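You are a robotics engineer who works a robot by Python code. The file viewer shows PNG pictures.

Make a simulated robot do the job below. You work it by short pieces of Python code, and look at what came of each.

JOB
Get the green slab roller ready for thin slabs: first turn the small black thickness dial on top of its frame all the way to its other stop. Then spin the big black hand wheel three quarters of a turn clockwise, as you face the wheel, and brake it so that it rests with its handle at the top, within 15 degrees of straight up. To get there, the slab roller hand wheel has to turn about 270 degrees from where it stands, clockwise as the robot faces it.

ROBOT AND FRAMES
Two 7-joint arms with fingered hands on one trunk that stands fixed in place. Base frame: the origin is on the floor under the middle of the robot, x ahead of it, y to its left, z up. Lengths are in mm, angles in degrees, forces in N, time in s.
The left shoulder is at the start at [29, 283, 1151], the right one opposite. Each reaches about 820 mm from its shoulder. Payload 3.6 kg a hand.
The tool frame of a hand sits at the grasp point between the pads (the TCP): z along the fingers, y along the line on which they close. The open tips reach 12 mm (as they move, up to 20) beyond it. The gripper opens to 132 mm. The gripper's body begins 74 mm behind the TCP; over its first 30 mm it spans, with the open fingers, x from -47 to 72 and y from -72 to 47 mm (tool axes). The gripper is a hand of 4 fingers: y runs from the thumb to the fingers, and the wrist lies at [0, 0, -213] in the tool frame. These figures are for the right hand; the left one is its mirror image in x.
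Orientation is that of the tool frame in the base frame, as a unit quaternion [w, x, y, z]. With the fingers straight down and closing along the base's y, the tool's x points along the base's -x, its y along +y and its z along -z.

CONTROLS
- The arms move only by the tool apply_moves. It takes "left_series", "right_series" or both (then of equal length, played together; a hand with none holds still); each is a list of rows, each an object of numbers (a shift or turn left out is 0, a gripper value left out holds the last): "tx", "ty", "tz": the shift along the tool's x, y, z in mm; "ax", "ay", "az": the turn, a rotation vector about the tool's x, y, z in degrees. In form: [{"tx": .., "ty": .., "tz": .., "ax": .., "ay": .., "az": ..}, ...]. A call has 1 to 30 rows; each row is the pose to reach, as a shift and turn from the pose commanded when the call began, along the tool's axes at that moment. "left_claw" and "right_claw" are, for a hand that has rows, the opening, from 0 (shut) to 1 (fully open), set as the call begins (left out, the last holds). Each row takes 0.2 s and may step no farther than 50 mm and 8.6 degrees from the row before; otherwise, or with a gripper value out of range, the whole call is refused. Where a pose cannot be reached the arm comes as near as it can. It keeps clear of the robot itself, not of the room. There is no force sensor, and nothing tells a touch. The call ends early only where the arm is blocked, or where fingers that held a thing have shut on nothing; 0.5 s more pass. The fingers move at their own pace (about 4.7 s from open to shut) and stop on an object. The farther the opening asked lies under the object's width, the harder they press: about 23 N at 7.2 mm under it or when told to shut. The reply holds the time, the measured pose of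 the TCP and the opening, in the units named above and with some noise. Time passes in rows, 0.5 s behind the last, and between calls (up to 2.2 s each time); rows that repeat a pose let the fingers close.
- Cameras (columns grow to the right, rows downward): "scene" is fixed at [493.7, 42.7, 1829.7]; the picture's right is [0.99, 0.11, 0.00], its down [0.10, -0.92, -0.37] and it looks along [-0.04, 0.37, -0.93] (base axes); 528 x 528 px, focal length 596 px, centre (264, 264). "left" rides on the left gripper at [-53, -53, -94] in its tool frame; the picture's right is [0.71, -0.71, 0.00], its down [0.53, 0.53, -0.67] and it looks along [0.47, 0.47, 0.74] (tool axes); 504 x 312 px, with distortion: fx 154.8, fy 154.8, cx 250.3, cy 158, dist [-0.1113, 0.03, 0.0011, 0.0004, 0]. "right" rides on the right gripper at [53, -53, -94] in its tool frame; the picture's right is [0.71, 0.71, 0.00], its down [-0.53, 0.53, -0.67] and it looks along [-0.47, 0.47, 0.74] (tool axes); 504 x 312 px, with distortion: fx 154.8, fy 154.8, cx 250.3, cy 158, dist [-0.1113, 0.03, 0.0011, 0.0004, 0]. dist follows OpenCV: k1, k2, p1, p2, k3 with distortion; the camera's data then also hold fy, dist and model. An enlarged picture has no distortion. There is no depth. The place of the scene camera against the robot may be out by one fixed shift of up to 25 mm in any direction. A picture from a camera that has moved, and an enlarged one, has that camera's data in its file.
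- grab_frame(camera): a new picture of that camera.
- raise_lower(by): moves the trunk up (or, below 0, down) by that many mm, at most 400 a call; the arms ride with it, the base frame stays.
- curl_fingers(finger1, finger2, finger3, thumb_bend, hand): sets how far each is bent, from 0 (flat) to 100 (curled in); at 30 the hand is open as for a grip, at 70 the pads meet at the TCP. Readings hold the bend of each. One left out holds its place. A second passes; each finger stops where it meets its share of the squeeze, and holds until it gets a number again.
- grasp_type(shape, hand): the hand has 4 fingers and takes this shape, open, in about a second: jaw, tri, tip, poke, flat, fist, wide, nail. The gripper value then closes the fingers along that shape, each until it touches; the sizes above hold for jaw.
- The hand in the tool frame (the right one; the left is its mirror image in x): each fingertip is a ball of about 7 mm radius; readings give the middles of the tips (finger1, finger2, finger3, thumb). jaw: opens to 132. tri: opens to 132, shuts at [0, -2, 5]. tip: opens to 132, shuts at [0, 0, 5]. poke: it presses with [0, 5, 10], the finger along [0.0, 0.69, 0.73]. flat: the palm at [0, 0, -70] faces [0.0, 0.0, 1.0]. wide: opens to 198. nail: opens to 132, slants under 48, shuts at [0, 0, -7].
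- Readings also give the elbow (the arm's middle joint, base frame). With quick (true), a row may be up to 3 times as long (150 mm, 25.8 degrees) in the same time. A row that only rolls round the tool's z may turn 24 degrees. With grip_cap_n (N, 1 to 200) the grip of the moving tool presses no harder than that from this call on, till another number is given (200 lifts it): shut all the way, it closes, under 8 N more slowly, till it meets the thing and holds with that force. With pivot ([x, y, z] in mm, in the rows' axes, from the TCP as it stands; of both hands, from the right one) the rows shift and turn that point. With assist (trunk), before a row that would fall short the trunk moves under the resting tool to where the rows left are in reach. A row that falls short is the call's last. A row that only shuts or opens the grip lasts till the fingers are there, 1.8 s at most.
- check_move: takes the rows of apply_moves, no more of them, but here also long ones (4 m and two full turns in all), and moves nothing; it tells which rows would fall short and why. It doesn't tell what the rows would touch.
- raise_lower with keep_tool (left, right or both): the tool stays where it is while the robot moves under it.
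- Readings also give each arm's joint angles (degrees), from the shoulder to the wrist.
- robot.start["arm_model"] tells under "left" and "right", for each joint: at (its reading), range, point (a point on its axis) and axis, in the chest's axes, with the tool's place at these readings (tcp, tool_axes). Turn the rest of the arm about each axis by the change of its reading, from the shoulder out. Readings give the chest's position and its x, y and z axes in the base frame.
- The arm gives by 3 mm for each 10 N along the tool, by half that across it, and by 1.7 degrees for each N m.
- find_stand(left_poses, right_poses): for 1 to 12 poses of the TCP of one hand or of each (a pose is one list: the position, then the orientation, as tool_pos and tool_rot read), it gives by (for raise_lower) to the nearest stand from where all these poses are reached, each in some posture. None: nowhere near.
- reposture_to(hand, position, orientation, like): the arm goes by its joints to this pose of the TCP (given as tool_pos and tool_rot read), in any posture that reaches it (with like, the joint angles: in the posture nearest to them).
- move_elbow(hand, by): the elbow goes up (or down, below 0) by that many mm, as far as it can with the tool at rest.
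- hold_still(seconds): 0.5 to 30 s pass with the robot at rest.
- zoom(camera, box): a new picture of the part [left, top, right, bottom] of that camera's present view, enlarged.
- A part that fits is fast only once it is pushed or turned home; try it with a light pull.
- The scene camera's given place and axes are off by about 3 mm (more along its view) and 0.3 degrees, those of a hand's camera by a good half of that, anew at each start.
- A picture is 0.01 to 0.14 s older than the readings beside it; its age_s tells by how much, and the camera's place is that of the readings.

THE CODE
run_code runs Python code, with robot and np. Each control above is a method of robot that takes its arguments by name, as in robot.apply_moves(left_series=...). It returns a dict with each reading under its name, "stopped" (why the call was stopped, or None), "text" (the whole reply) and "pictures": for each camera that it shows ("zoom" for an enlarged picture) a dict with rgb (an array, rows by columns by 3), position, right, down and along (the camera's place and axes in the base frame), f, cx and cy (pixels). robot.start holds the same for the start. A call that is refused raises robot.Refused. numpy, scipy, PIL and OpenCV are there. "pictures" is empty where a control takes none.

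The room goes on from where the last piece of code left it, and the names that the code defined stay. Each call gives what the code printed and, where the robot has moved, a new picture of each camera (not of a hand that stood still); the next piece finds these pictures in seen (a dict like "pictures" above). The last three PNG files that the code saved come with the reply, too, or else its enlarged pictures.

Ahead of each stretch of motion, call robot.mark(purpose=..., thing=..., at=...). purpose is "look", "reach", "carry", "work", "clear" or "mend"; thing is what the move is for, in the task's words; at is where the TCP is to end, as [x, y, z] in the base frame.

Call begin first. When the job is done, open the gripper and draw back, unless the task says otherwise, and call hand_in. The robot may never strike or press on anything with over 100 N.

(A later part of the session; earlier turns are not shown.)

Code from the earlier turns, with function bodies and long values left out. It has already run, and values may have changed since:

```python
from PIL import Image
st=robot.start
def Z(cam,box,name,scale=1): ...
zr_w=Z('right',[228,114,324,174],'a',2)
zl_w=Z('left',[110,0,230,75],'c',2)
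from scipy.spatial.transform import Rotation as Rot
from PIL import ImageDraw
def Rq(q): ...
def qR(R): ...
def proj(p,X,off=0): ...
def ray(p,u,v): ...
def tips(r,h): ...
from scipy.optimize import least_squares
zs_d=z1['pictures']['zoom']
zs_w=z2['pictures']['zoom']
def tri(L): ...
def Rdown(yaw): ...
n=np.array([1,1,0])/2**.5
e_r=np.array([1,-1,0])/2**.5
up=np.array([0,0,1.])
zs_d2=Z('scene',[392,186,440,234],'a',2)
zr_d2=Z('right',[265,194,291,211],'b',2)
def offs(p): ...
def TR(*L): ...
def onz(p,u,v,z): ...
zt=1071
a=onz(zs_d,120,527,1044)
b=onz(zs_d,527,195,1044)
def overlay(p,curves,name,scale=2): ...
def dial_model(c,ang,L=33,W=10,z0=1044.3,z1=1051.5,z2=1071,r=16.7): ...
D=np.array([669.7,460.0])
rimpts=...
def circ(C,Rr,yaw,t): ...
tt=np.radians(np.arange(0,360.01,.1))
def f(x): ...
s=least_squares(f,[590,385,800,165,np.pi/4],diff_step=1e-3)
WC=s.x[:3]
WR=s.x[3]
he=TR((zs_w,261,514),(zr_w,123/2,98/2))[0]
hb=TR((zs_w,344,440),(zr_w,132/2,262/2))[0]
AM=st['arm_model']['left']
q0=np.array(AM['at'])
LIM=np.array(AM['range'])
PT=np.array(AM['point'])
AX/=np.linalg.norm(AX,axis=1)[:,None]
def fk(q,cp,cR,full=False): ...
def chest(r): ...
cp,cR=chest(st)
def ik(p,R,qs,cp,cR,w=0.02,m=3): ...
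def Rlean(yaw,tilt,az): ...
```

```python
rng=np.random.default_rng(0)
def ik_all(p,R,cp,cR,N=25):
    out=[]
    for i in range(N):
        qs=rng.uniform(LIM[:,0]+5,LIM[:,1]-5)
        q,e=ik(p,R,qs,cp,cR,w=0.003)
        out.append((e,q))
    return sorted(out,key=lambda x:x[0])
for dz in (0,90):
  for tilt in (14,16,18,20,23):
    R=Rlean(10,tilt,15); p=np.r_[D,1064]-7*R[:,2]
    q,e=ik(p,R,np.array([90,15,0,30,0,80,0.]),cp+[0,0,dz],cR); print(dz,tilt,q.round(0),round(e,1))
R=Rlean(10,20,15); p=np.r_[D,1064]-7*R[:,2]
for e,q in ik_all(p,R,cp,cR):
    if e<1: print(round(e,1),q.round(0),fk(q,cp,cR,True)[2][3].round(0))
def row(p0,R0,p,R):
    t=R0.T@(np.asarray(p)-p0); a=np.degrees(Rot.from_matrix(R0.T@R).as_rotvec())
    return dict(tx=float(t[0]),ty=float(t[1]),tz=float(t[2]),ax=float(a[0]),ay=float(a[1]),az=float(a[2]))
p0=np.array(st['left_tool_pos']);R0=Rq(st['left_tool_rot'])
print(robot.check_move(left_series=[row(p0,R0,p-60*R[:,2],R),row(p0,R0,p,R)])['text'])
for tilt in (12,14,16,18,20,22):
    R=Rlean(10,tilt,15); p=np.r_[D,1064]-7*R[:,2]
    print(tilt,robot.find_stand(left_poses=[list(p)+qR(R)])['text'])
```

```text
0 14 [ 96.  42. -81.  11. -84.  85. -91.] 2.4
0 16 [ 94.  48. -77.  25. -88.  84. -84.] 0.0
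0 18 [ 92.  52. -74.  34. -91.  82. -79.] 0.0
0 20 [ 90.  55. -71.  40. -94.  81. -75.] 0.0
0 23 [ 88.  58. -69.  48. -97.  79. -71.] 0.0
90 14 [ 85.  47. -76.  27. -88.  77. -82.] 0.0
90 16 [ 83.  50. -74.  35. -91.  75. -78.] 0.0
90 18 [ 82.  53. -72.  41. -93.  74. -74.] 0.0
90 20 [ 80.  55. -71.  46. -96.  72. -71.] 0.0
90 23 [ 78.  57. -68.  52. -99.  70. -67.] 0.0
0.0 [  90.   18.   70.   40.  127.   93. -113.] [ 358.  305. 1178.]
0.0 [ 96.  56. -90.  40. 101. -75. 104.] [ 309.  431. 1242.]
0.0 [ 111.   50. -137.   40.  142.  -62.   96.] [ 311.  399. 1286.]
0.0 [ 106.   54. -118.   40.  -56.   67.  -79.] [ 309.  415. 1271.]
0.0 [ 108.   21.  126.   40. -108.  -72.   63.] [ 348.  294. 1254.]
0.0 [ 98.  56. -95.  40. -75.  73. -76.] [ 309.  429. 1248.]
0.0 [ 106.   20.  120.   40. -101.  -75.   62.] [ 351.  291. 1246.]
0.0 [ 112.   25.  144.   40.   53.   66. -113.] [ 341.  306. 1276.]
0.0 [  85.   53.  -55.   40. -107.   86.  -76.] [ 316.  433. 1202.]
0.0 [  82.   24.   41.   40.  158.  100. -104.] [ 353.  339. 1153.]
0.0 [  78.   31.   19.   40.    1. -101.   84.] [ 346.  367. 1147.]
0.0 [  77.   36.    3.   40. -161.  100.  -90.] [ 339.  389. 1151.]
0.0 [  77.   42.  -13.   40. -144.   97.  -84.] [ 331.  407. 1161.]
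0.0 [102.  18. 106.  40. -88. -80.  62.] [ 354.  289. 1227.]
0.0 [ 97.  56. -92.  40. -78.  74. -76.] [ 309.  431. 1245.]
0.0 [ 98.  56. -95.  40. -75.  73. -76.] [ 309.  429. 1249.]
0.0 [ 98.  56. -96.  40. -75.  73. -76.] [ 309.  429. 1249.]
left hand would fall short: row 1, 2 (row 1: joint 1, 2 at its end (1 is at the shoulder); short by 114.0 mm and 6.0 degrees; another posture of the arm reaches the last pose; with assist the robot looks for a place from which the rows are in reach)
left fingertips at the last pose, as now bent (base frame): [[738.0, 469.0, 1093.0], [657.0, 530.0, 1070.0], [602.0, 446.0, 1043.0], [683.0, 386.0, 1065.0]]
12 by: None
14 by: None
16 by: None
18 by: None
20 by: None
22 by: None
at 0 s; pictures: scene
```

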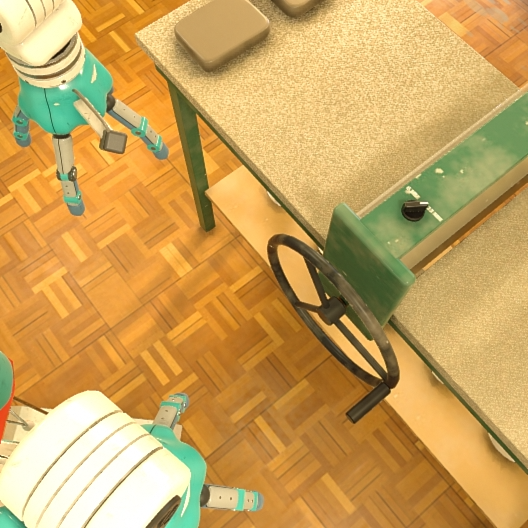

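```python
robot.mark(purpose='reach',thing='small black thickness dial',at=[668,460,1070])
r=robot.grasp_type(shape='tip',hand='left'); print(r['text'])
```

```text
time_s: 0.9
left_tool_pos: [279.6, 374.1, 1287.8]
left_tool_rot: [-0.002, -0.002, 1.0, 0.0]
left_finger_gap: 132.0
left_shape: tip
left_bend: [8.0, 30.0, 8.0, 22.0]
left_fingertips: [[-94.2, 0.2, -7.8], [0.6, 73.2, 5.1], [93.7, 0.9, -7.6], [-0.5, -73.0, 5.5]]
left_joint angles: [8.6, 137.4, 26.3, 97.2, -35.3, 107.8, -62.0]
left_elbow: [36.3, 483.3, 1391.4]
right_tool_pos: [415.7, 45.9, 1297.1]
right_tool_rot: [0.001, 0.0, 1.0, 0.0]
right_finger_gap: 131.9
right_shape: jaw
right_bend: [30.0, 30.0, 30.0, 30.0]
right_fingertips: [[71.6, 0.6, 5.0], [-0.3, 72.7, 5.5], [-71.7, -0.4, 5.0], [-0.5, -72.9, 5.9]]
right_joint angles: [135.0, 12.8, -76.6, 33.9, 123.1, -115.2, -31.9]
right_elbow: [259.9, -156.3, 1379.7]
trunk travel left (down, up): [-427.0, 249.0]
chest position: [6.6, -0.0, 1149.9]
chest axes: [[0.9996, 0.0004, -0.0285], [-0.0004, 1.0, -0.0001], [0.0285, 0.0001, 0.9996]]
at 1 s; pictures: scene
```

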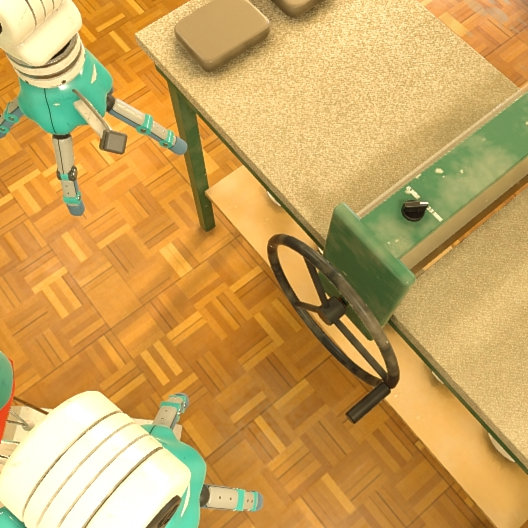

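```python
for tilt in (23,24,25,26,27,28,30,33,36):
    R=Rlean(10,tilt,15); p=np.r_[D,1064]-7*R[:,2]
    print(tilt,robot.find_stand(left_poses=[list(p)+qR(R)])['text'])
p0=np.array(r['left_tool_pos']);R0=Rq(r['left_tool_rot'])
for tilt in (0,6,9,11,12,13,14,15,16,17,18):
    R=Rlean(10,tilt,15); p=np.r_[D,1064]-7*R[:,2]
    print(tilt,robot.check_move(left_series=[row(p0,R0,p,R)])['text'])
```

```text
23 by: None
24 by: None
25 by: None
26 by: None
27 by: 100.0
28 by: 100.0
30 by: 100.0
33 by: 0.0
36 by: 0.0
0 left hand would fall short: row 1 (row 1: joint 1, 2 at its end (1 is at the shoulder); short by 204.0 mm and 4.0 degrees; no clear posture reaches the last pose from here; it does with the tool turned by [5.0, -30.0, 0.0] degrees about the base axes; with assist the robot looks for a place from which the rows are in reach)
left fingertips at the last pose, as now bent (base frame): [[765.0, 474.0, 1082.0], [659.0, 530.0, 1069.0], [579.0, 442.0, 1081.0], [684.0, 386.0, 1069.0]]
6 left hand would fall short: row 1 (row 1: joint 1, 2 at its end (1 is at the shoulder); short by 185.0 mm and 4.0 degrees; no clear posture reaches the last pose from here; it does with the tool turned by [24.0, -17.0, 2.0] degrees about the base axes; with assist the robot looks for a place from which the rows are in reach)
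left fingertips at the last pose, as now bent (base frame): [[763.0, 474.0, 1092.0], [659.0, 530.0, 1069.0], [578.0, 442.0, 1071.0], [684.0, 386.0, 1068.0]]
9 left hand would fall short: row 1 (row 1: joint 1, 2 at its end (1 is at the shoulder); short by 177.0 mm and 5.0 degrees; no clear posture reaches the last pose from here; it does with the tool turned by [24.0, -17.0, 3.0] degrees about the base axes; with assist the robot looks for a place from which the rows are in reach)
left fingertips at the last pose, as now bent (base frame): [[761.0, 473.0, 1097.0], [658.0, 530.0, 1070.0], [578.0, 442.0, 1066.0], [683.0, 386.0, 1068.0]]
11 left hand would fall short: row 1 (row 1: joint 1, 2 at its end (1 is at the shoulder); short by 171.0 mm and 5.0 degrees; no clear posture reaches the last pose from here; it does with the tool turned by [24.0, -17.0, 4.0] degrees about the base axes; with assist the robot looks for a place from which the rows are in reach)
left fingertips at the last pose, as now bent (base frame): [[760.0, 473.0, 1100.0], [658.0, 530.0, 1070.0], [578.0, 442.0, 1063.0], [684.0, 386.0, 1067.0]]
12 left hand would fall short: row 1 (row 1: joint 1, 2 at its end (1 is at the shoulder); short by 166.0 mm and 6.0 degrees; no clear posture reaches the last pose from here; it does with the tool turned by [3.0, -15.0, 0.0] degrees about the base axes; with assist the robot looks for a place from which the rows are in reach)
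left fingertips at the last pose, as now bent (base frame): [[760.0, 473.0, 1101.0], [658.0, 530.0, 1070.0], [578.0, 442.0, 1061.0], [684.0, 386.0, 1067.0]]
13 left hand would fall short: row 1 (row 1: joint 1, 2 at its end (1 is at the shoulder); short by 161.0 mm and 6.0 degrees; no clear posture reaches the last pose from here; it does with the tool turned by [3.0, -15.0, 0.0] degrees about the base axes; with assist the robot looks for a place from which the rows are in reach)
left fingertips at the last pose, as now bent (base frame): [[759.0, 473.0, 1103.0], [658.0, 530.0, 1070.0], [578.0, 442.0, 1060.0], [684.0, 386.0, 1067.0]]
14 left hand would fall short: row 1 (row 1: joint 1, 2 at its end (1 is at the shoulder); short by 159.0 mm and 6.0 degrees; the last pose is in reach with the trunk moved by 50.0 mm; with assist the robot looks for a place from which the rows are in reach)
left fingertips at the last pose, as now bent (base frame): [[759.0, 473.0, 1104.0], [658.0, 530.0, 1070.0], [578.0, 442.0, 1058.0], [684.0, 386.0, 1067.0]]
15 left hand would fall short: row 1 (row 1: joint 1, 2 at its end (1 is at the shoulder); short by 156.0 mm and 6.0 degrees; another posture of the arm reaches the last pose; with assist the robot looks for a place from which the rows are in reach)
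left fingertips at the last pose, as now bent (base frame): [[758.0, 472.0, 1106.0], [658.0, 530.0, 1070.0], [578.0, 442.0, 1057.0], [684.0, 386.0, 1067.0]]
16 left hand would fall short: row 1 (row 1: joint 1, 2 at its end (1 is at the shoulder); short by 152.0 mm and 6.0 degrees; another posture of the arm reaches the last pose; with assist the robot looks for a place from which the rows are in reach)
left fingertips at the last pose, as now bent (base frame): [[757.0, 472.0, 1108.0], [658.0, 530.0, 1070.0], [578.0, 442.0, 1055.0], [683.0, 386.0, 1067.0]]
17 left hand would fall short: row 1 (row 1: joint 1, 2 at its end (1 is at the shoulder); short by 148.0 mm and 6.0 degrees; another posture of the arm reaches the last pose; with assist the robot looks for a place from which the rows are in reach)
left fingertips at the last pose, as now bent (base frame): [[756.0, 472.0, 1109.0], [658.0, 530.0, 1070.0], [578.0, 442.0, 1053.0], [683.0, 386.0, 1067.0]]
18 left hand would fall short: row 1 (row 1: joint 1, 2 at its end (1 is at the shoulder); short by 144.0 mm and 6.0 degrees; another posture of the arm reaches the last pose; with assist the robot looks for a place from which the rows are in reach)
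left fingertips at the last pose, as now bent (base frame): [[756.0, 472.0, 1111.0], [658.0, 530.0, 1070.0], [579.0, 442.0, 1052.0], [683.0, 386.0, 1067.0]]
at 1 s; pictures: scene
```

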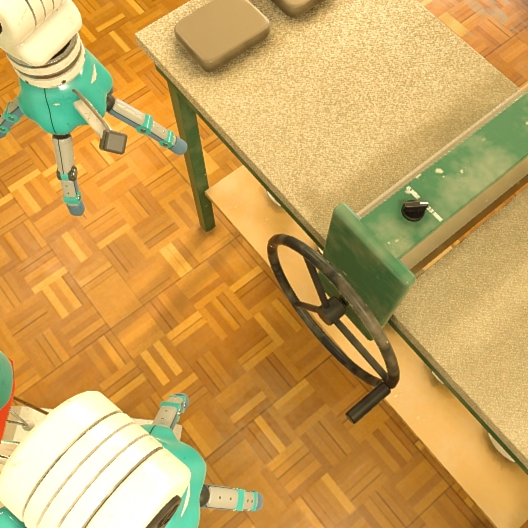

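```python
r=robot.raise_lower(by=100); print(r['text'])
cp,cR=chest(r)
for tilt,h in ((12,0),(13,0),(14,0),(15,0),(16,0),(15,50),(16,50)):
    R=Rlean(10,tilt,12); p=np.r_[D,1064]-(7+h)*R[:,2]
    q,e=ik(p,R,np.array([80,55,-70,35,-90,75,-75.]),cp,cR); print(tilt,h,q.round(0),round(e,1))
qa=np.array(r['left_joint angles'])
for s_ in np.linspace(0,1,11):
    a,B,pts=fk(qa+(q-qa)*s_,cp,cR,True); print(a.round(0),B[:,2].round(2),pts[3].round(0))
```

```text
time_s: 2.6
left_tool_pos: [279.5, 374.3, 1386.7]
left_tool_rot: [-0.002, -0.002, 1.0, 0.0]
left_finger_gap: 131.6
left_shape: tip
left_bend: [6.0, 30.0, 6.0, 30.0]
left_fingertips: [[-95.7, -0.2, -9.1], [0.6, 73.2, 5.1], [96.2, 0.1, -9.8], [-0.5, -73.0, 5.5]]
left_joint angles: [5.2, 137.6, 27.9, 96.4, -35.6, 107.5, -62.4]
left_elbow: [33.0, 480.8, 1490.4]
right_tool_pos: [415.5, 46.7, 1397.5]
right_tool_rot: [0.001, 0.0, 1.0, 0.0]
right_finger_gap: 131.9
right_shape: jaw
right_bend: [30.0, 30.0, 30.0, 30.0]
right_fingertips: [[71.6, 0.6, 5.0], [-0.3, 72.7, 5.5], [-71.7, -0.4, 5.0], [-0.5, -72.9, 5.9]]
right_joint angles: [134.6, 11.3, -79.3, 30.6, 124.8, -115.3, -34.4]
right_elbow: [250.1, -150.2, 1475.6]
trunk travel left (down, up): [-527.0, 149.0]
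chest position: [2.9, -0.4, 1250.4]
chest axes: [[1.0, 0.0003, -0.0073], [-0.0003, 1.0, -0.0004], [0.0073, 0.0004, 1.0]]
12 0 [ 85.  39. -74.  11. -88.  78. -91.] 4.0
13 0 [ 84.  39. -72.  11. -90.  78. -91.] 1.2
14 0 [ 83.  43. -72.  21. -91.  77. -86.] 0.0
15 0 [ 82.  46. -72.  27. -91.  76. -82.] 0.0
16 0 [ 81.  48. -72.  31. -92.  75. -80.] 0.0
15 50 [ 85.  52. -72.  38. -91.  80. -77.] 0.0
16 50 [ 84.  54. -72.  41. -92.  79. -75.] 0.0
[ 281.  373. 1389.] [-0. -0. -1.] [  36.  482. 1493.]
[ 305.  435. 1390.] [ 0.15 -0.13 -0.98] [  27.  517. 1459.]
[ 330.  494. 1374.] [ 0.26 -0.23 -0.94] [  29.  546. 1421.]
[ 361.  542. 1340.] [ 0.33 -0.29 -0.9 ] [  45.  567. 1382.]
[ 397.  572. 1294.] [ 0.37 -0.34 -0.87] [  71.  579. 1346.]
[ 440.  583. 1243.] [ 0.37 -0.36 -0.86] [ 107.  580. 1315.]
[ 485.  576. 1192.] [ 0.34 -0.36 -0.87] [ 149.  571. 1293.]
[ 531.  553. 1150.] [ 0.3  -0.32 -0.9 ] [ 194.  551. 1279.]
[ 574.  522. 1121.] [ 0.26 -0.24 -0.94] [ 237.  522. 1277.]
[ 615.  489. 1109.] [ 0.25 -0.11 -0.96] [ 277.  484. 1283.]
[ 654.  457. 1119.] [ 0.27  0.06 -0.96] [ 309.  439. 1298.]
at 3 s; pictures: scene, right, left
```

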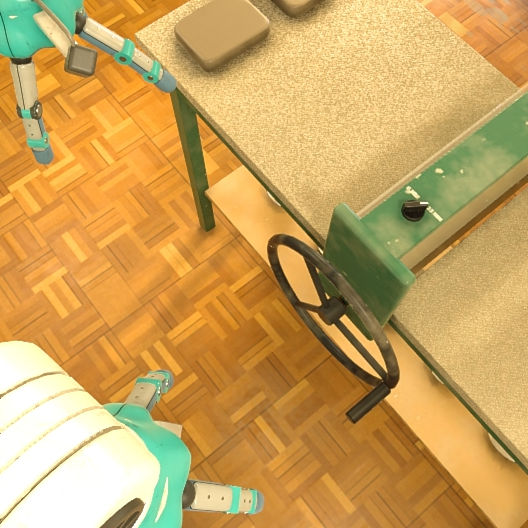

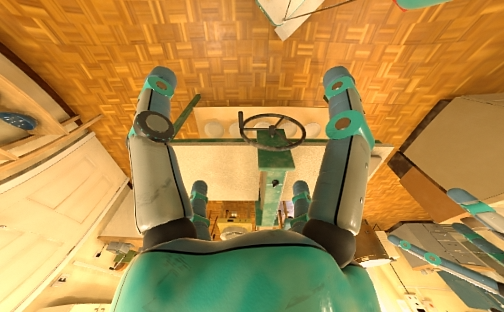

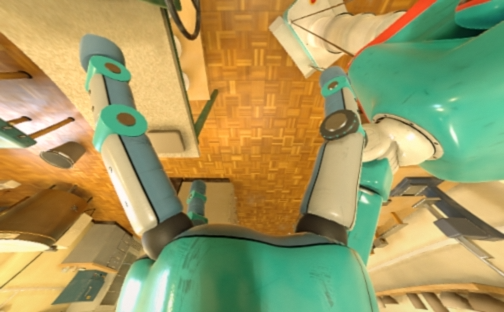

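```python
zr_w2=Z('right',[230,106,314,158],'w2',2)
R=Rlean(10,15,12); p=np.r_[D,1064]-(7+78)*R[:,2]
q,e=ik(p,R,np.array([80,58,-65,40,-90,78,-75.]),cp,cR); print(q,e,p)
robot.mark(purpose='reach',thing='small black thickness dial',at=[668,460,1071])
r=robot.reposture_to(hand='left',position=[float(x) for x in p],orientation=qR(R),like=[float(x) for x in q]); print(r['text'])
cmd_p,cmd_R=p.copy(),R.copy()
```

```text
[ 85.93117793  54.16711889 -68.41702411  40.83413458 -93.71120711
  84.11636717 -75.48985712] 0.0016429373241179492 [ 648.18112562  455.42602205 1146.10369523]
time_s: 6.7
left_tool_pos: [647.9, 456.2, 1145.7]
left_tool_rot: [0.129, -0.085, 0.988, 0.014]
left_finger_gap: 131.6
left_shape: tip
left_bend: [6.0, 30.0, 6.0, 30.0]
left_fingertips: [[-95.7, -0.2, -9.1], [0.6, 73.2, 5.1], [96.2, 0.1, -9.8], [-0.5, -73.0, 5.5]]
left_joint angles: [86.0, 54.2, -67.8, 40.8, -94.0, 84.5, -75.6]
left_elbow: [309.1, 437.5, 1307.8]
right_tool_pos: [415.8, 46.5, 1397.8]
right_tool_rot: [0.001, 0.0, 1.0, 0.0]
right_finger_gap: 131.9
right_shape: jaw
right_bend: [30.0, 30.0, 30.0, 30.0]
right_fingertips: [[71.6, 0.6, 5.0], [-0.3, 72.7, 5.5], [-71.7, -0.4, 5.0], [-0.5, -72.9, 5.9]]
right_joint angles: [134.6, 11.3, -79.5, 30.6, 125.0, -115.2, -34.5]
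right_elbow: [249.8, -149.5, 1474.8]
trunk travel left (down, up): [-527.0, 149.0]
chest position: [2.9, -0.7, 1250.8]
chest axes: [[1.0, 0.0003, -0.0072], [-0.0003, 1.0, -0.0001], [0.0072, 0.0001, 1.0]]
at 7 s; pictures: scene, left, w2.png
```

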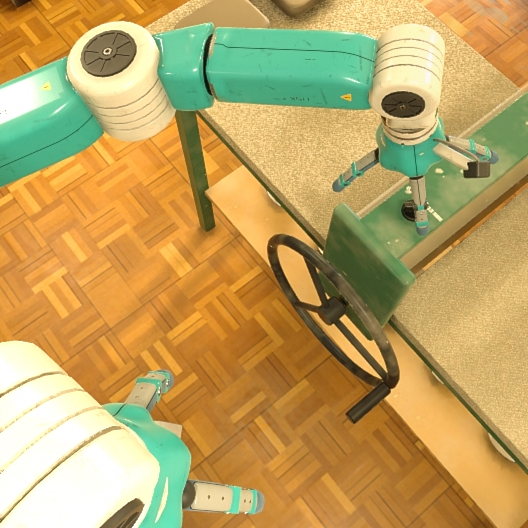

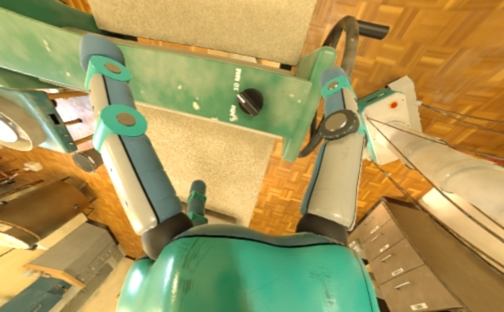

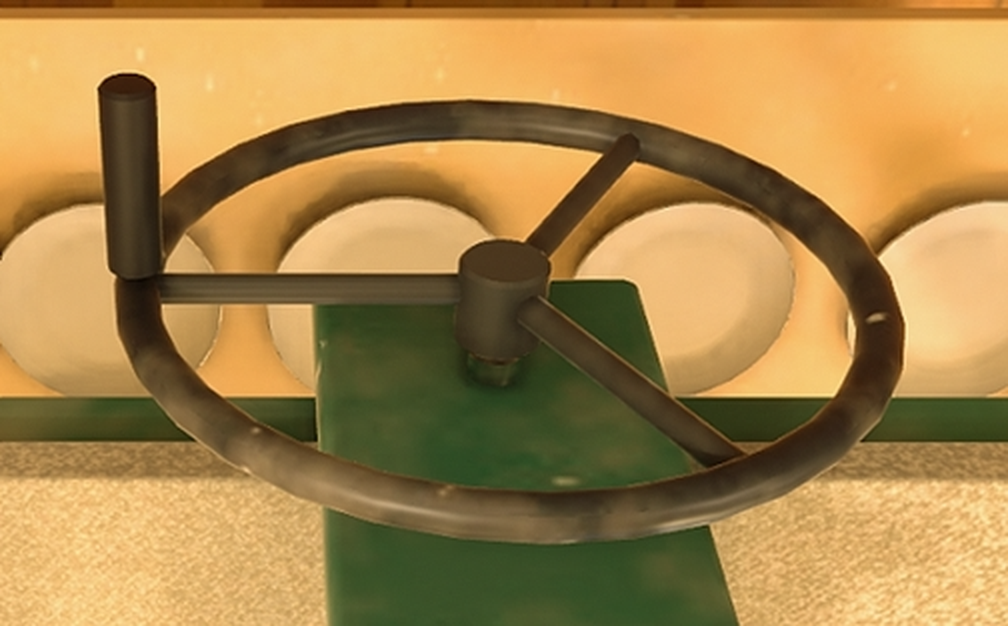

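```python
zl_d=Z('left',[210,70,290,126],'a',2)
zl_h=Z('left',[305,5,401,65],'c',2)
overlay(zl_d,dial_model(D,10),'b')
print({k:(v if k!='rgb' else v.shape) for k,v in zl_d.items()})
```

```text
{'position': array([ 685.3,  407.2, 1249.5]), 'right': array([-0.5497, -0.8146, -0.185 ]), 'down': array([-0.7605,  0.3963,  0.5143]), 'along': array([-0.3457,  0.4234, -0.8374]), 'f': 807.1, 'cx': 253.9, 'cy': 480.1, 'age_s': 0.042, 'rgb': (313, 504, 3)}
at 7 s; pictures: a.png, c.png, b.png
```

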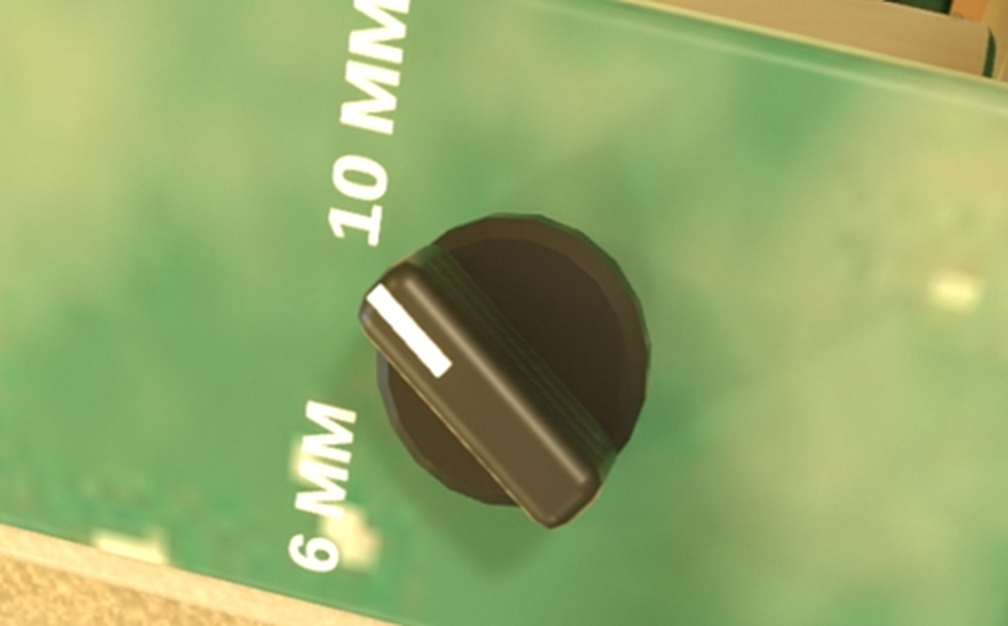

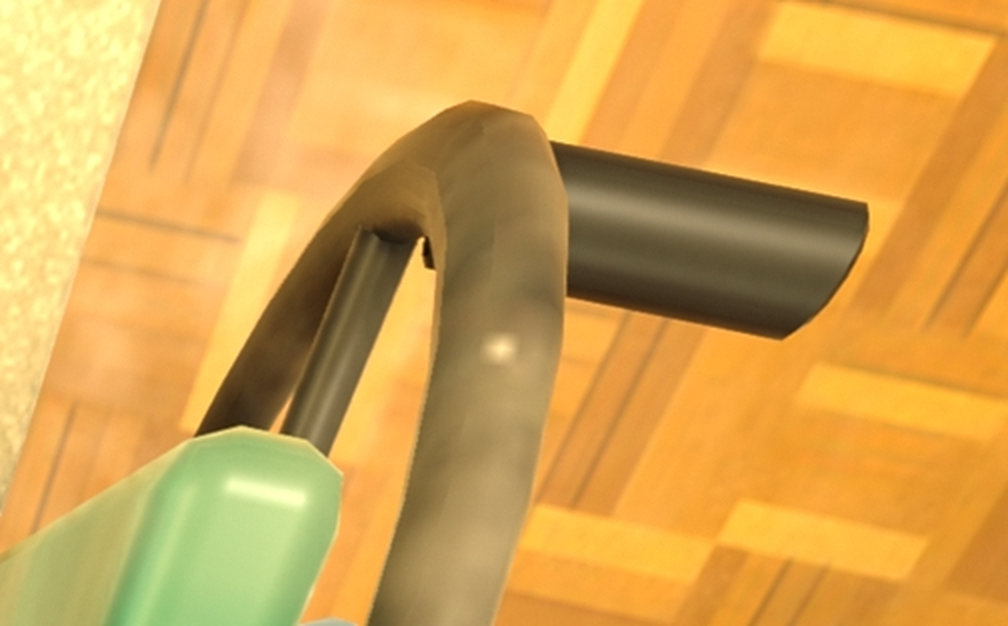

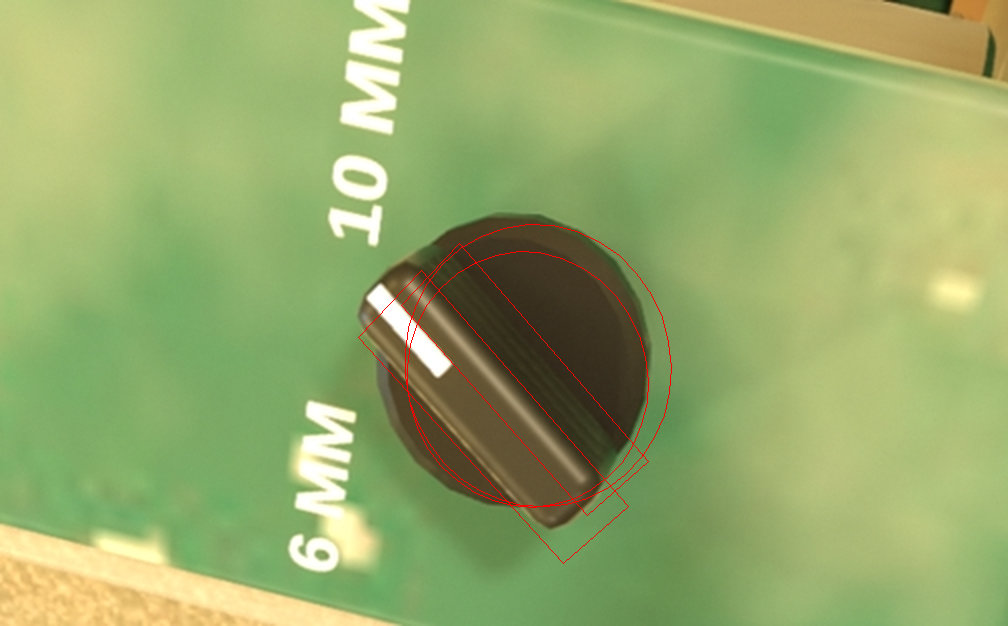

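```python
F={'mark tip':((zs_d2,796/2,368/2),(zr_d2,452/2,460/2),(zl_d,374/2,290/2)),
'mark in':((zs_d2,622/2,379/2),(zr_d2,498/2,429/2),(zl_d,445/2,371/2)),
'6':((zs_d2,369/2,55/2),(zr_d2,686/2,333/2),(zl_d,315/2,554/2)),
'0':((zs_d2,868/2,543/2),(zr_d2,373/2,332/2),(zl_d,361/2,178/2)),
'blob2':((zs_d,101,424),(zr_d2,408/2,51/2),(zl_d,954/2,292/2))}
for k,(a,b,c) in F.items(): print(k,TR(a,b,c),TR(b,c),TR(a,c))
a=onz(zl_d,374/2,290/2,1071);b=onz(zl_d,445/2,371/2,1071); c=onz(zl_d,577/2,513/2,1070);print(a,b,c,np.degrees(np.arctan2(*(a-b)[[1,0]])))
print(onz(zl_d,514/2,359/2,1049))
print('handle end',TR((zs_w,261,514),(zr_w,123/2,98/2),(zr_w2,127/2,86/2),(zl_h,826/2,271/2)))
```

```text
mark tip (array([ 686.91858549,  464.01745091, 1069.95459793]), [0.9, 0.8, 1.1]) (array([ 687.39108813,  464.36561912, 1069.97533917]), [0.8, 0.8]) (array([ 687.69032274,  465.72473153, 1065.13103263]), [0.6, 0.6])
mark in (array([ 676.08099244,  461.89019289, 1070.13186812]), [1.2, 0.5, 1.0]) (array([ 676.72067044,  462.21544516, 1070.22027581]), [0.5, 0.5]) (array([ 676.50264973,  463.93644478, 1064.73782261]), [0.5, 0.5])
6 (array([ 664.97600609,  499.60878418, 1042.81146226]), [0.8, 0.6, 1.0]) (array([ 665.43201345,  499.81813209, 1042.85383129]), [0.7, 0.7]) (array([ 665.30446647,  501.83140938, 1037.86062256]), [0.3, 0.3])
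0 (array([ 698.68395462,  466.06742714, 1043.00317521]), [0.9, 0.3, 0.7]) (array([ 699.25735677,  466.26904789, 1042.93630093]), [0.1, 0.1]) (array([ 699.16710672,  467.64435503, 1039.05983525]), [0.6, 0.6])
blob2 (array([ 649.91594296,  413.68910362, 1041.28404596]), [0.9, 0.6, 0.8]) (array([ 650.39103474,  413.97027664, 1041.51557475]), [0.5, 0.5]) (array([ 649.93213021,  414.04049292, 1038.70173625]), [0.5, 0.5])
[ 687.99171144  463.45654296 1071.        ] [ 677.10672872  461.63727633 1071.        ] [ 656.48452799  457.84147991 1070.        ] 9.488454344384094
[ 672.72715869  460.29585931 1049.        ]
handle end (array([626.61333011, 190.35296712, 805.40151128]), [1.6, 0.2, 1.5, 0.9])
at 7 s; pictures: none, as the robot has not moved
```

```python
D=np.array([671.7,461.2])
def ease(s): return s*s*(3-2*s)
def interp(pa,Ra,pb,Rb,s):
    return pa+(pb-pa)*s, Rot.from_rotvec(Rot.from_matrix(Rb@Ra.T).as_rotvec()*s).as_matrix()@Ra
def go(poses,check=False,**kw):
    global cmd_p,cmd_R,r
    rows=[row(cmd_p,cmd_R,p,R) for p,R in poses]
    if check:
        print(robot.check_move(left_series=rows)['text']); return
    r=robot.apply_moves(left_series=rows,**kw)
    cmd_p,cmd_R=np.array(poses[-1][0]),poses[-1][1]
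    print('stopped',r['stopped']); print('\n'.join(l for l in r['text'].split('\n') if not l.startswith('right_')))
    print('err',(np.array(r['left_tool_pos'])-cmd_p).round(1),np.degrees(Rot.from_matrix(Rq(r['left_tool_rot'])@cmd_R.T).as_rotvec()).round(1))
R=Rlean(10,15,12); p=np.r_[D,1063]-7*R[:,2]
poses=[interp(cmd_p,cmd_R,p,R,ease(i/14)) for i in range(1,15)]
go(poses,check=True)
robot.mark(purpose='reach',thing='small black thickness dial',at=[float(x) for x in p])
go(poses,left_claw=0.25)
```

```text
every row is in reach
left fingertips at the last pose, as now bent (base frame): [[759.0, 476.0, 1104.0], [658.0, 533.0, 1066.0], [576.0, 444.0, 1055.0], [684.0, 389.0, 1064.0]]
stopped None
time_s: 10.0
left_tool_pos: [668.3, 460.5, 1070.2]
left_tool_rot: [0.129, -0.085, 0.988, 0.014]
left_finger_gap: 33.9
left_shape: tip
left_bend: [6.0, 60.0, 6.0, 60.0]
left_fingertips: [[-93.8, -0.2, -6.6], [0.0, 23.1, 5.4], [93.2, 0.1, -7.6], [-0.4, -23.0, 5.5]]
left_joint angles: [81.7, 44.5, -68.3, 24.5, -94.0, 76.6, -83.9]
left_elbow: [330.0, 401.9, 1270.6]
left joints allow a turn about the tool's z of: [90.0, -250.0]
trunk travel left (down, up): [-527.0, 149.0]
chest position: [2.9, -0.7, 1250.8]
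chest axes: [[1.0, 0.0001, -0.0073], [-0.0001, 1.0, -0.0001], [0.0073, 0.0001, 1.0]]
err [-1.6 -0.3  0.4] [-0.2  0.1 -0.2]
at 10 s; pictures: scene, left
```

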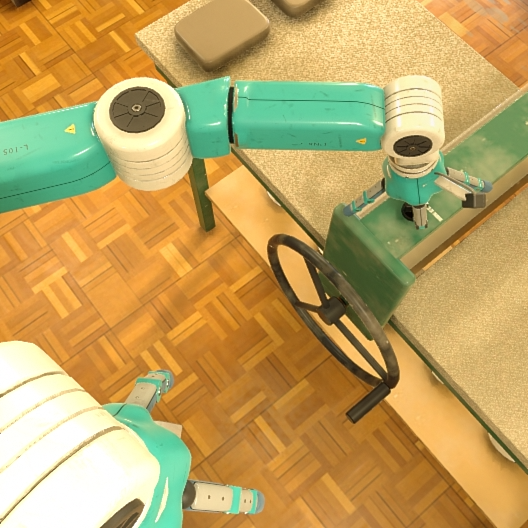

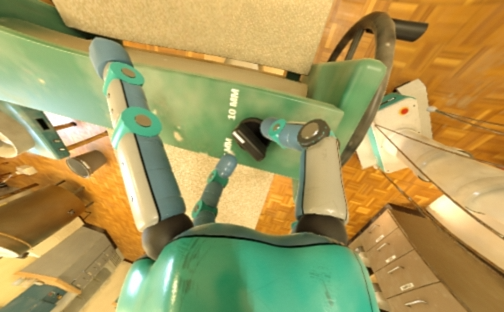

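```python
zl_d2=Z('left',[190,100,310,175],'a',2)
Tt=tips(r,'left'); print(Tt)
def ball(p,X,rad=7):
    t=np.radians(np.arange(0,361,15)); return X+rad*(np.outer(np.cos(t),p['right'])+np.outer(np.sin(t),p['down']))
overlay(zl_d2,dial_model(D,10,z0=1042.5,z1=1050,z2=1069.5)+[ball(zl_d2,Tt[1]),ball(zl_d2,Tt[3])],'a')
zs_3=Z('scene',[330,160,450,280],'b',2)
overlay(zs_3,[ball(zs_3,X) for X in Tt],'b')
zl_h2=Z('left',[320,0,440,75],'c',2)
```

```text
[[ 755.99165272  475.38838219 1100.70491959]
 [ 665.70085182  483.52497286 1065.11423027]
 [ 577.61176538  444.90760043 1053.57077342]
 [ 674.01485034  438.17973218 1064.85620642]]
at 10 s; pictures: a.png, b.png, c.png
```

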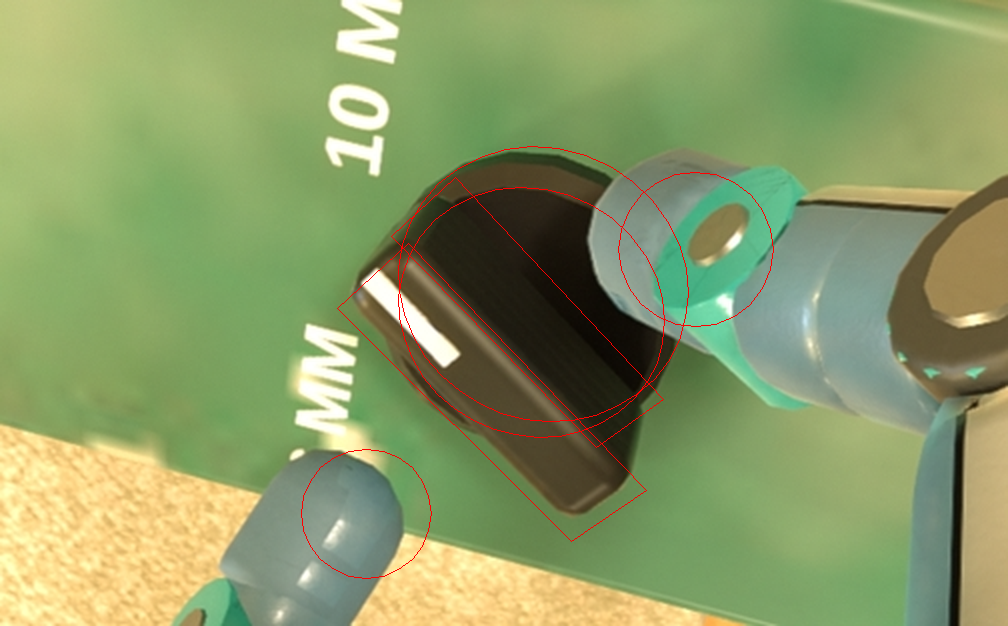

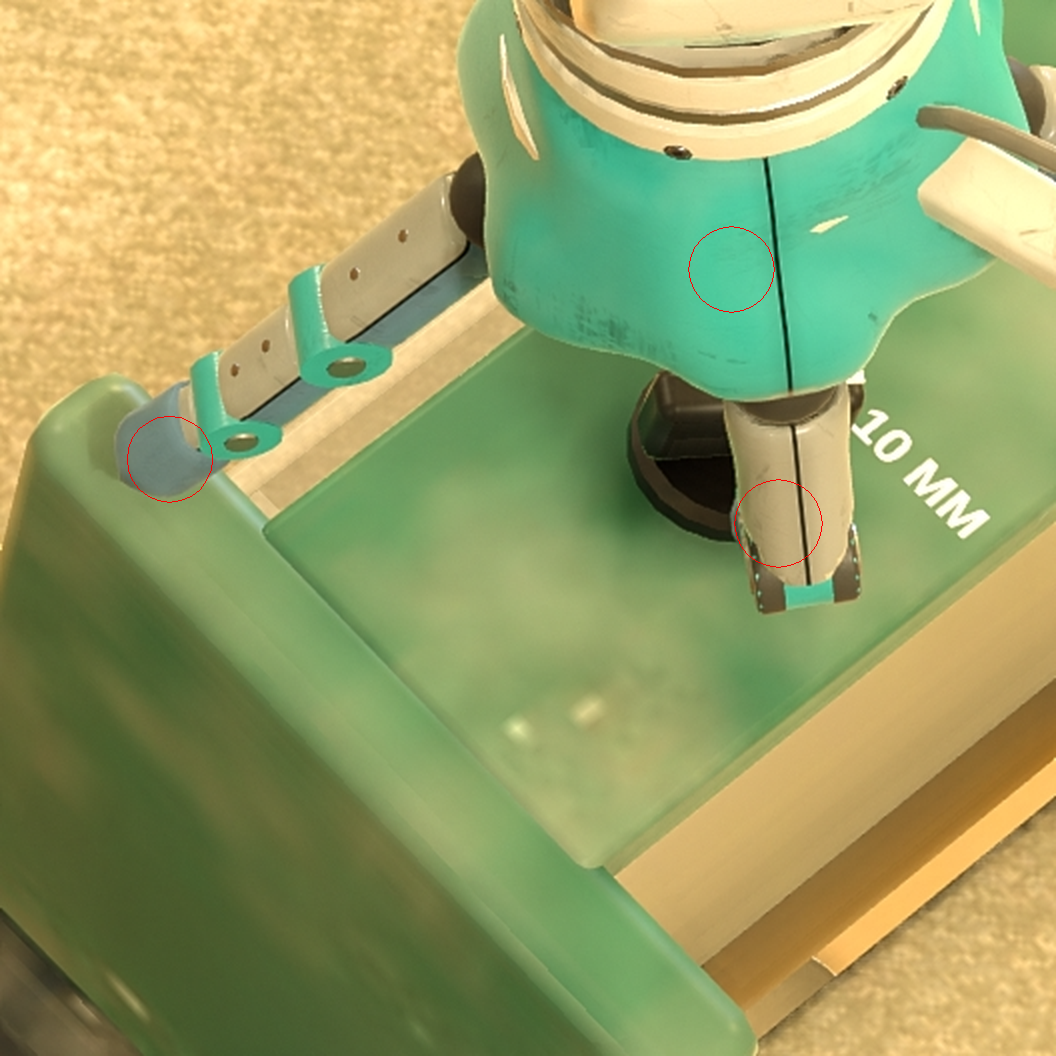

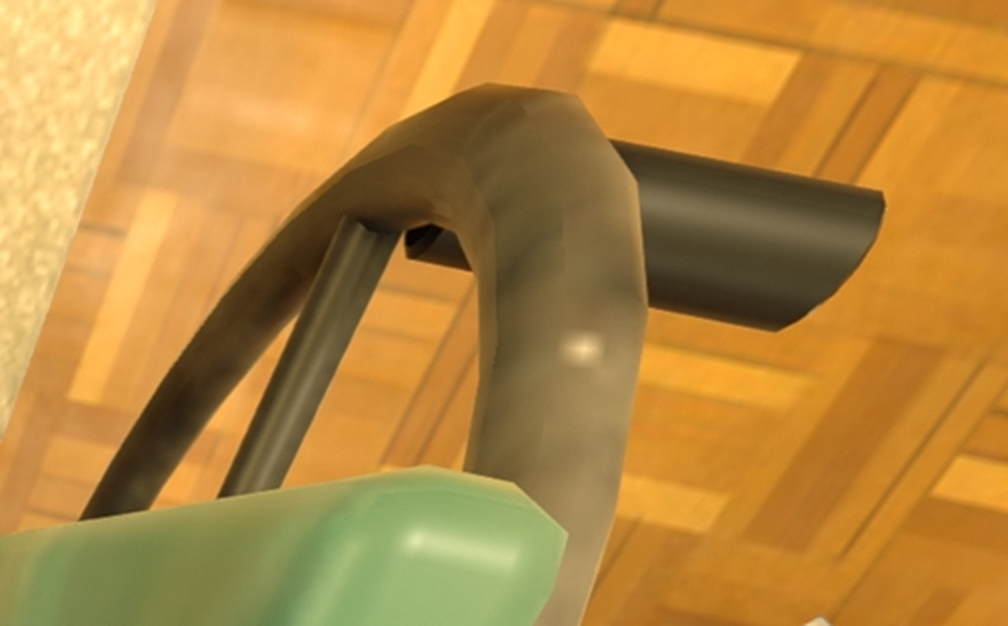

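```python
for a,b in (((374,290),(369,275)),((445,371),(452,361)),((361,178),(359,112)),((375,246),(375,176))):
    print(TR((zl_d,a[0]/2,a[1]/2),(zl_d2,b[0]/2,b[1]/2)))
print(TR(*F['mark tip'],(zl_d2,369/2,275/2)),TR(*F['0'],(zl_d2,359/2,112/2)))
print(onz(zl_d2,369/2,275/2,1069.5),onz(zl_d2,600/2,500/2,1068.5))
cp,cR=chest(r)
def dial_pose(ang,zc=1062.0):
    s=np.clip((ang-10)/75,0,1.2)
    R=Rlean(ang,14.6+1.6*s*s,12+22*s); return np.r_[D,zc]-5.4*R[:,2],R
q=np.array(r['left_joint angles'])
for ang in range(10,101,10):
    p,R=dial_pose(ang); q,e=ik(p,R,q,cp,cR); lf=p+R@[94,0,-8]
    print(ang,q.round(0),round(e,1),'low finger',lf.round(1),round((lf[:2]-D)@n[:2]),'tips z',(p+R@[0,12,5.4])[2].round(1),(p+R@[0,-12,5.4])[2].round(1))
```

```text
(array([ 688.13810967,  464.03878257, 1069.60638083]), [0.2, 0.2])
(array([ 677.14899038,  462.21797325, 1069.60821868]), [0.2, 0.2])
(array([ 699.24586117,  465.30284253, 1046.44763231]), [0.2, 0.2])
(array([ 692.52872269,  469.19844723, 1043.54510025]), [0.2, 0.2])
(array([ 687.39597129,  464.46156913, 1069.22817242]), [1.1, 1.1, 0.8, 0.8]) (array([ 698.91164103,  466.47147052, 1042.67657053]), [1.1, 0.4, 0.5, 0.6])
[ 688.23707739  464.24230924 1069.5       ] [ 657.02542992  458.50809536 1068.5       ]
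10 [ 82.  42. -68.  20. -94.  76. -86.] 0.0 low finger [ 578.8  444.8 1051.3] -77 tips z 1062.1 1061.9
20 [ 82.  42. -69.  20. -94.  76. -76.] 0.0 low finger [ 583.   429.  1051.3] -85 tips z 1061.7 1062.3
30 [ 82.  42. -69.  21. -95.  76. -65.] 0.0 low finger [ 589.9  414.1 1051.6] -91 tips z 1061.4 1062.6
40 [ 82.  42. -69.  22. -96.  76. -54.] 0.0 low finger [ 599.3  400.6 1052.2] -94 tips z 1061.0 1063.0
50 [ 82.  43. -70.  22. -96.  76. -43.] 0.0 low finger [ 610.7  389.  1053. ] -94 tips z 1060.6 1063.4
60 [ 82.  43. -70.  23. -97.  77. -33.] 0.0 low finger [ 624.   379.5 1054.2] -92 tips z 1060.3 1063.7
70 [ 82.  43. -70.  24. -98.  77. -22.] 0.0 low finger [ 638.7  372.4 1055.6] -86 tips z 1059.9 1064.1
80 [ 82.  43. -71.  25. -99.  77. -11.] 0.0 low finger [ 654.3  368.  1057.4] -78 tips z 1059.6 1064.4
90 [ 82.  43. -71.  26. -99.  77.  -0.] 0.0 low finger [ 670.4  366.3 1059.4] -68 tips z 1059.2 1064.8
100 [  82.   43.  -71.   26. -100.   77.   11.] 0.0 low finger [ 686.5  367.4 1061.8] -56 tips z 1058.9 1065.1
at 10 s; pictures: none, as the robot has not moved
```

```python
D=np.array([672.6,461.4])
def dial_pose(ang,zc=1062.3):
    s=np.clip((ang-10)/75,0,1.4)
    R=Rlean(ang,15+1.6*s*s,12+22*s); return np.r_[D,zc]-5.4*R[:,2],R
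p,R=dial_pose(10)
robot.mark(purpose='reach',thing='small black thickness dial',at=[float(x) for x in p])
go([(p,R),(p,R)],left_claw=0.0)
if r['left_finger_gap']>12:
    print('still closing')
```

```text
stopped None
time_s: 10.8
left_tool_pos: [671.1, 459.7, 1067.8]
left_tool_rot: [0.129, -0.085, 0.988, 0.014]
left_finger_gap: 17.3
left_shape: tip
left_bend: [7.0, 64.0, 7.0, 66.0]
left_fingertips: [[-93.5, -0.5, -7.7], [-0.4, 15.7, 6.1], [94.0, -0.3, -6.9], [0.6, -13.5, 5.5]]
left_joint angles: [81.9, 43.6, -68.3, 22.6, -94.0, 76.4, -84.8]
left_elbow: [330.3, 394.4, 1270.0]
left joints allow a turn about the tool's z of: [80.0, -250.0]
trunk travel left (down, up): [-527.0, 149.0]
chest position: [3.0, -0.8, 1250.8]
chest axes: [[1.0, 0.0001, -0.0074], [-0.0001, 1.0, 0.0], [0.0074, 0.0, 1.0]]
err [-0.1 -1.4  0.3] [-0.2  0.1 -0.2]
still closing
at 11 s; pictures: scene, left
```

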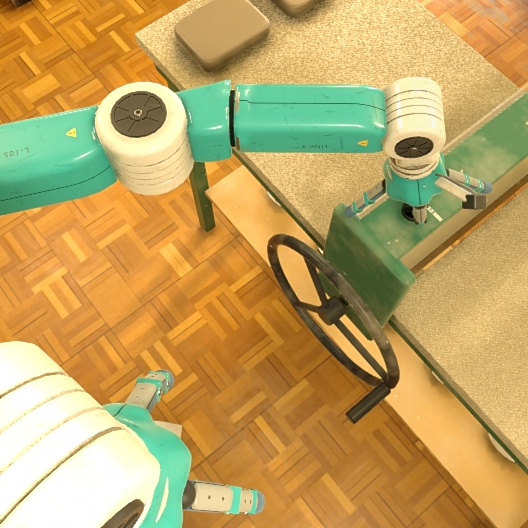

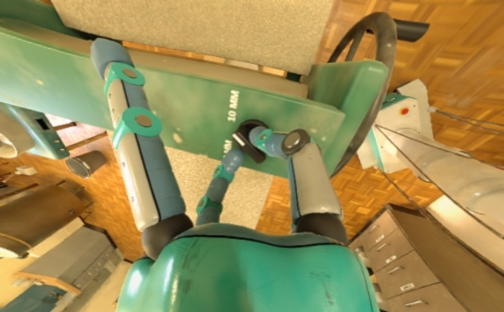

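```python
zl_d3=Z('left',[190,100,310,175],'a',2)
g=robot.grab_frame(camera='left'); print(g['text'])
```

```text
taken
at 11 s; pictures: a.png
```

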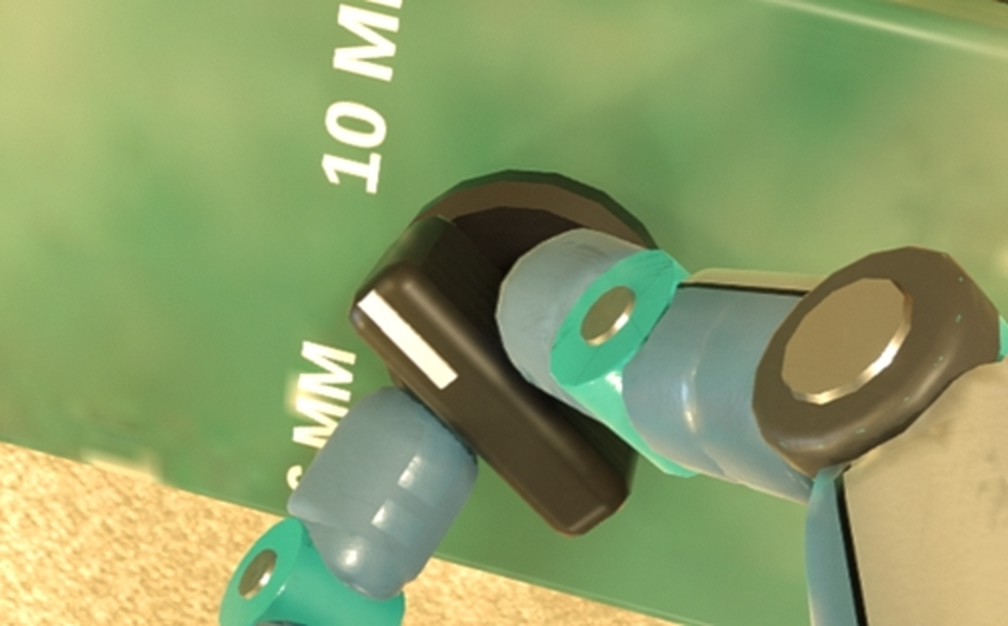

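```python
poses=[dial_pose(10+74*ease(i/16)) for i in range(1,17)]
go(poses,check=True)
robot.mark(purpose='work',thing='small black thickness dial',at=[float(x) for x in poses[-1][0]])
go(poses)
zl_d4=Z('left',[190,100,310,175],'a',2)
zs_4=Z('scene',[370,170,460,260],'b',2)
```

```text
every row is in reach
left fingertips at the last pose, as now bent (base frame): [[677.0, 551.0, 1091.0], [662.0, 463.0, 1060.0], [662.0, 367.0, 1057.0], [684.0, 460.0, 1065.0]]
stopped None
time_s: 14.7
left_tool_pos: [669.0, 461.0, 1066.8]
left_tool_rot: [0.14, -0.662, 0.736, -0.018]
left_finger_gap: 8.4
left_shape: tip
left_bend: [28.0, 71.0, 25.0, 67.0]
left_fingertips: [[-74.6, 0.5, 4.1], [-0.2, 6.5, 4.3], [77.3, -0.6, 3.3], [0.5, -10.8, 3.9]]
left_joint angles: [82.3, 43.5, -71.6, 27.0, -98.7, 76.8, -5.4]
left_elbow: [330.9, 395.5, 1272.5]
left joints allow a turn about the tool's z of: [160.0, -180.0]
trunk travel left (down, up): [-527.0, 149.0]
chest position: [1.3, 0.4, 1249.8]
chest axes: [[1.0, -0.0001, -0.0067], [0.0001, 1.0, -0.0005], [0.0067, 0.0005, 1.0]]
err [-2.3  0.5 -0.7] [ 0.   0.4 -0. ]
at 15 s; pictures: scene, left, a.png, b.png
```

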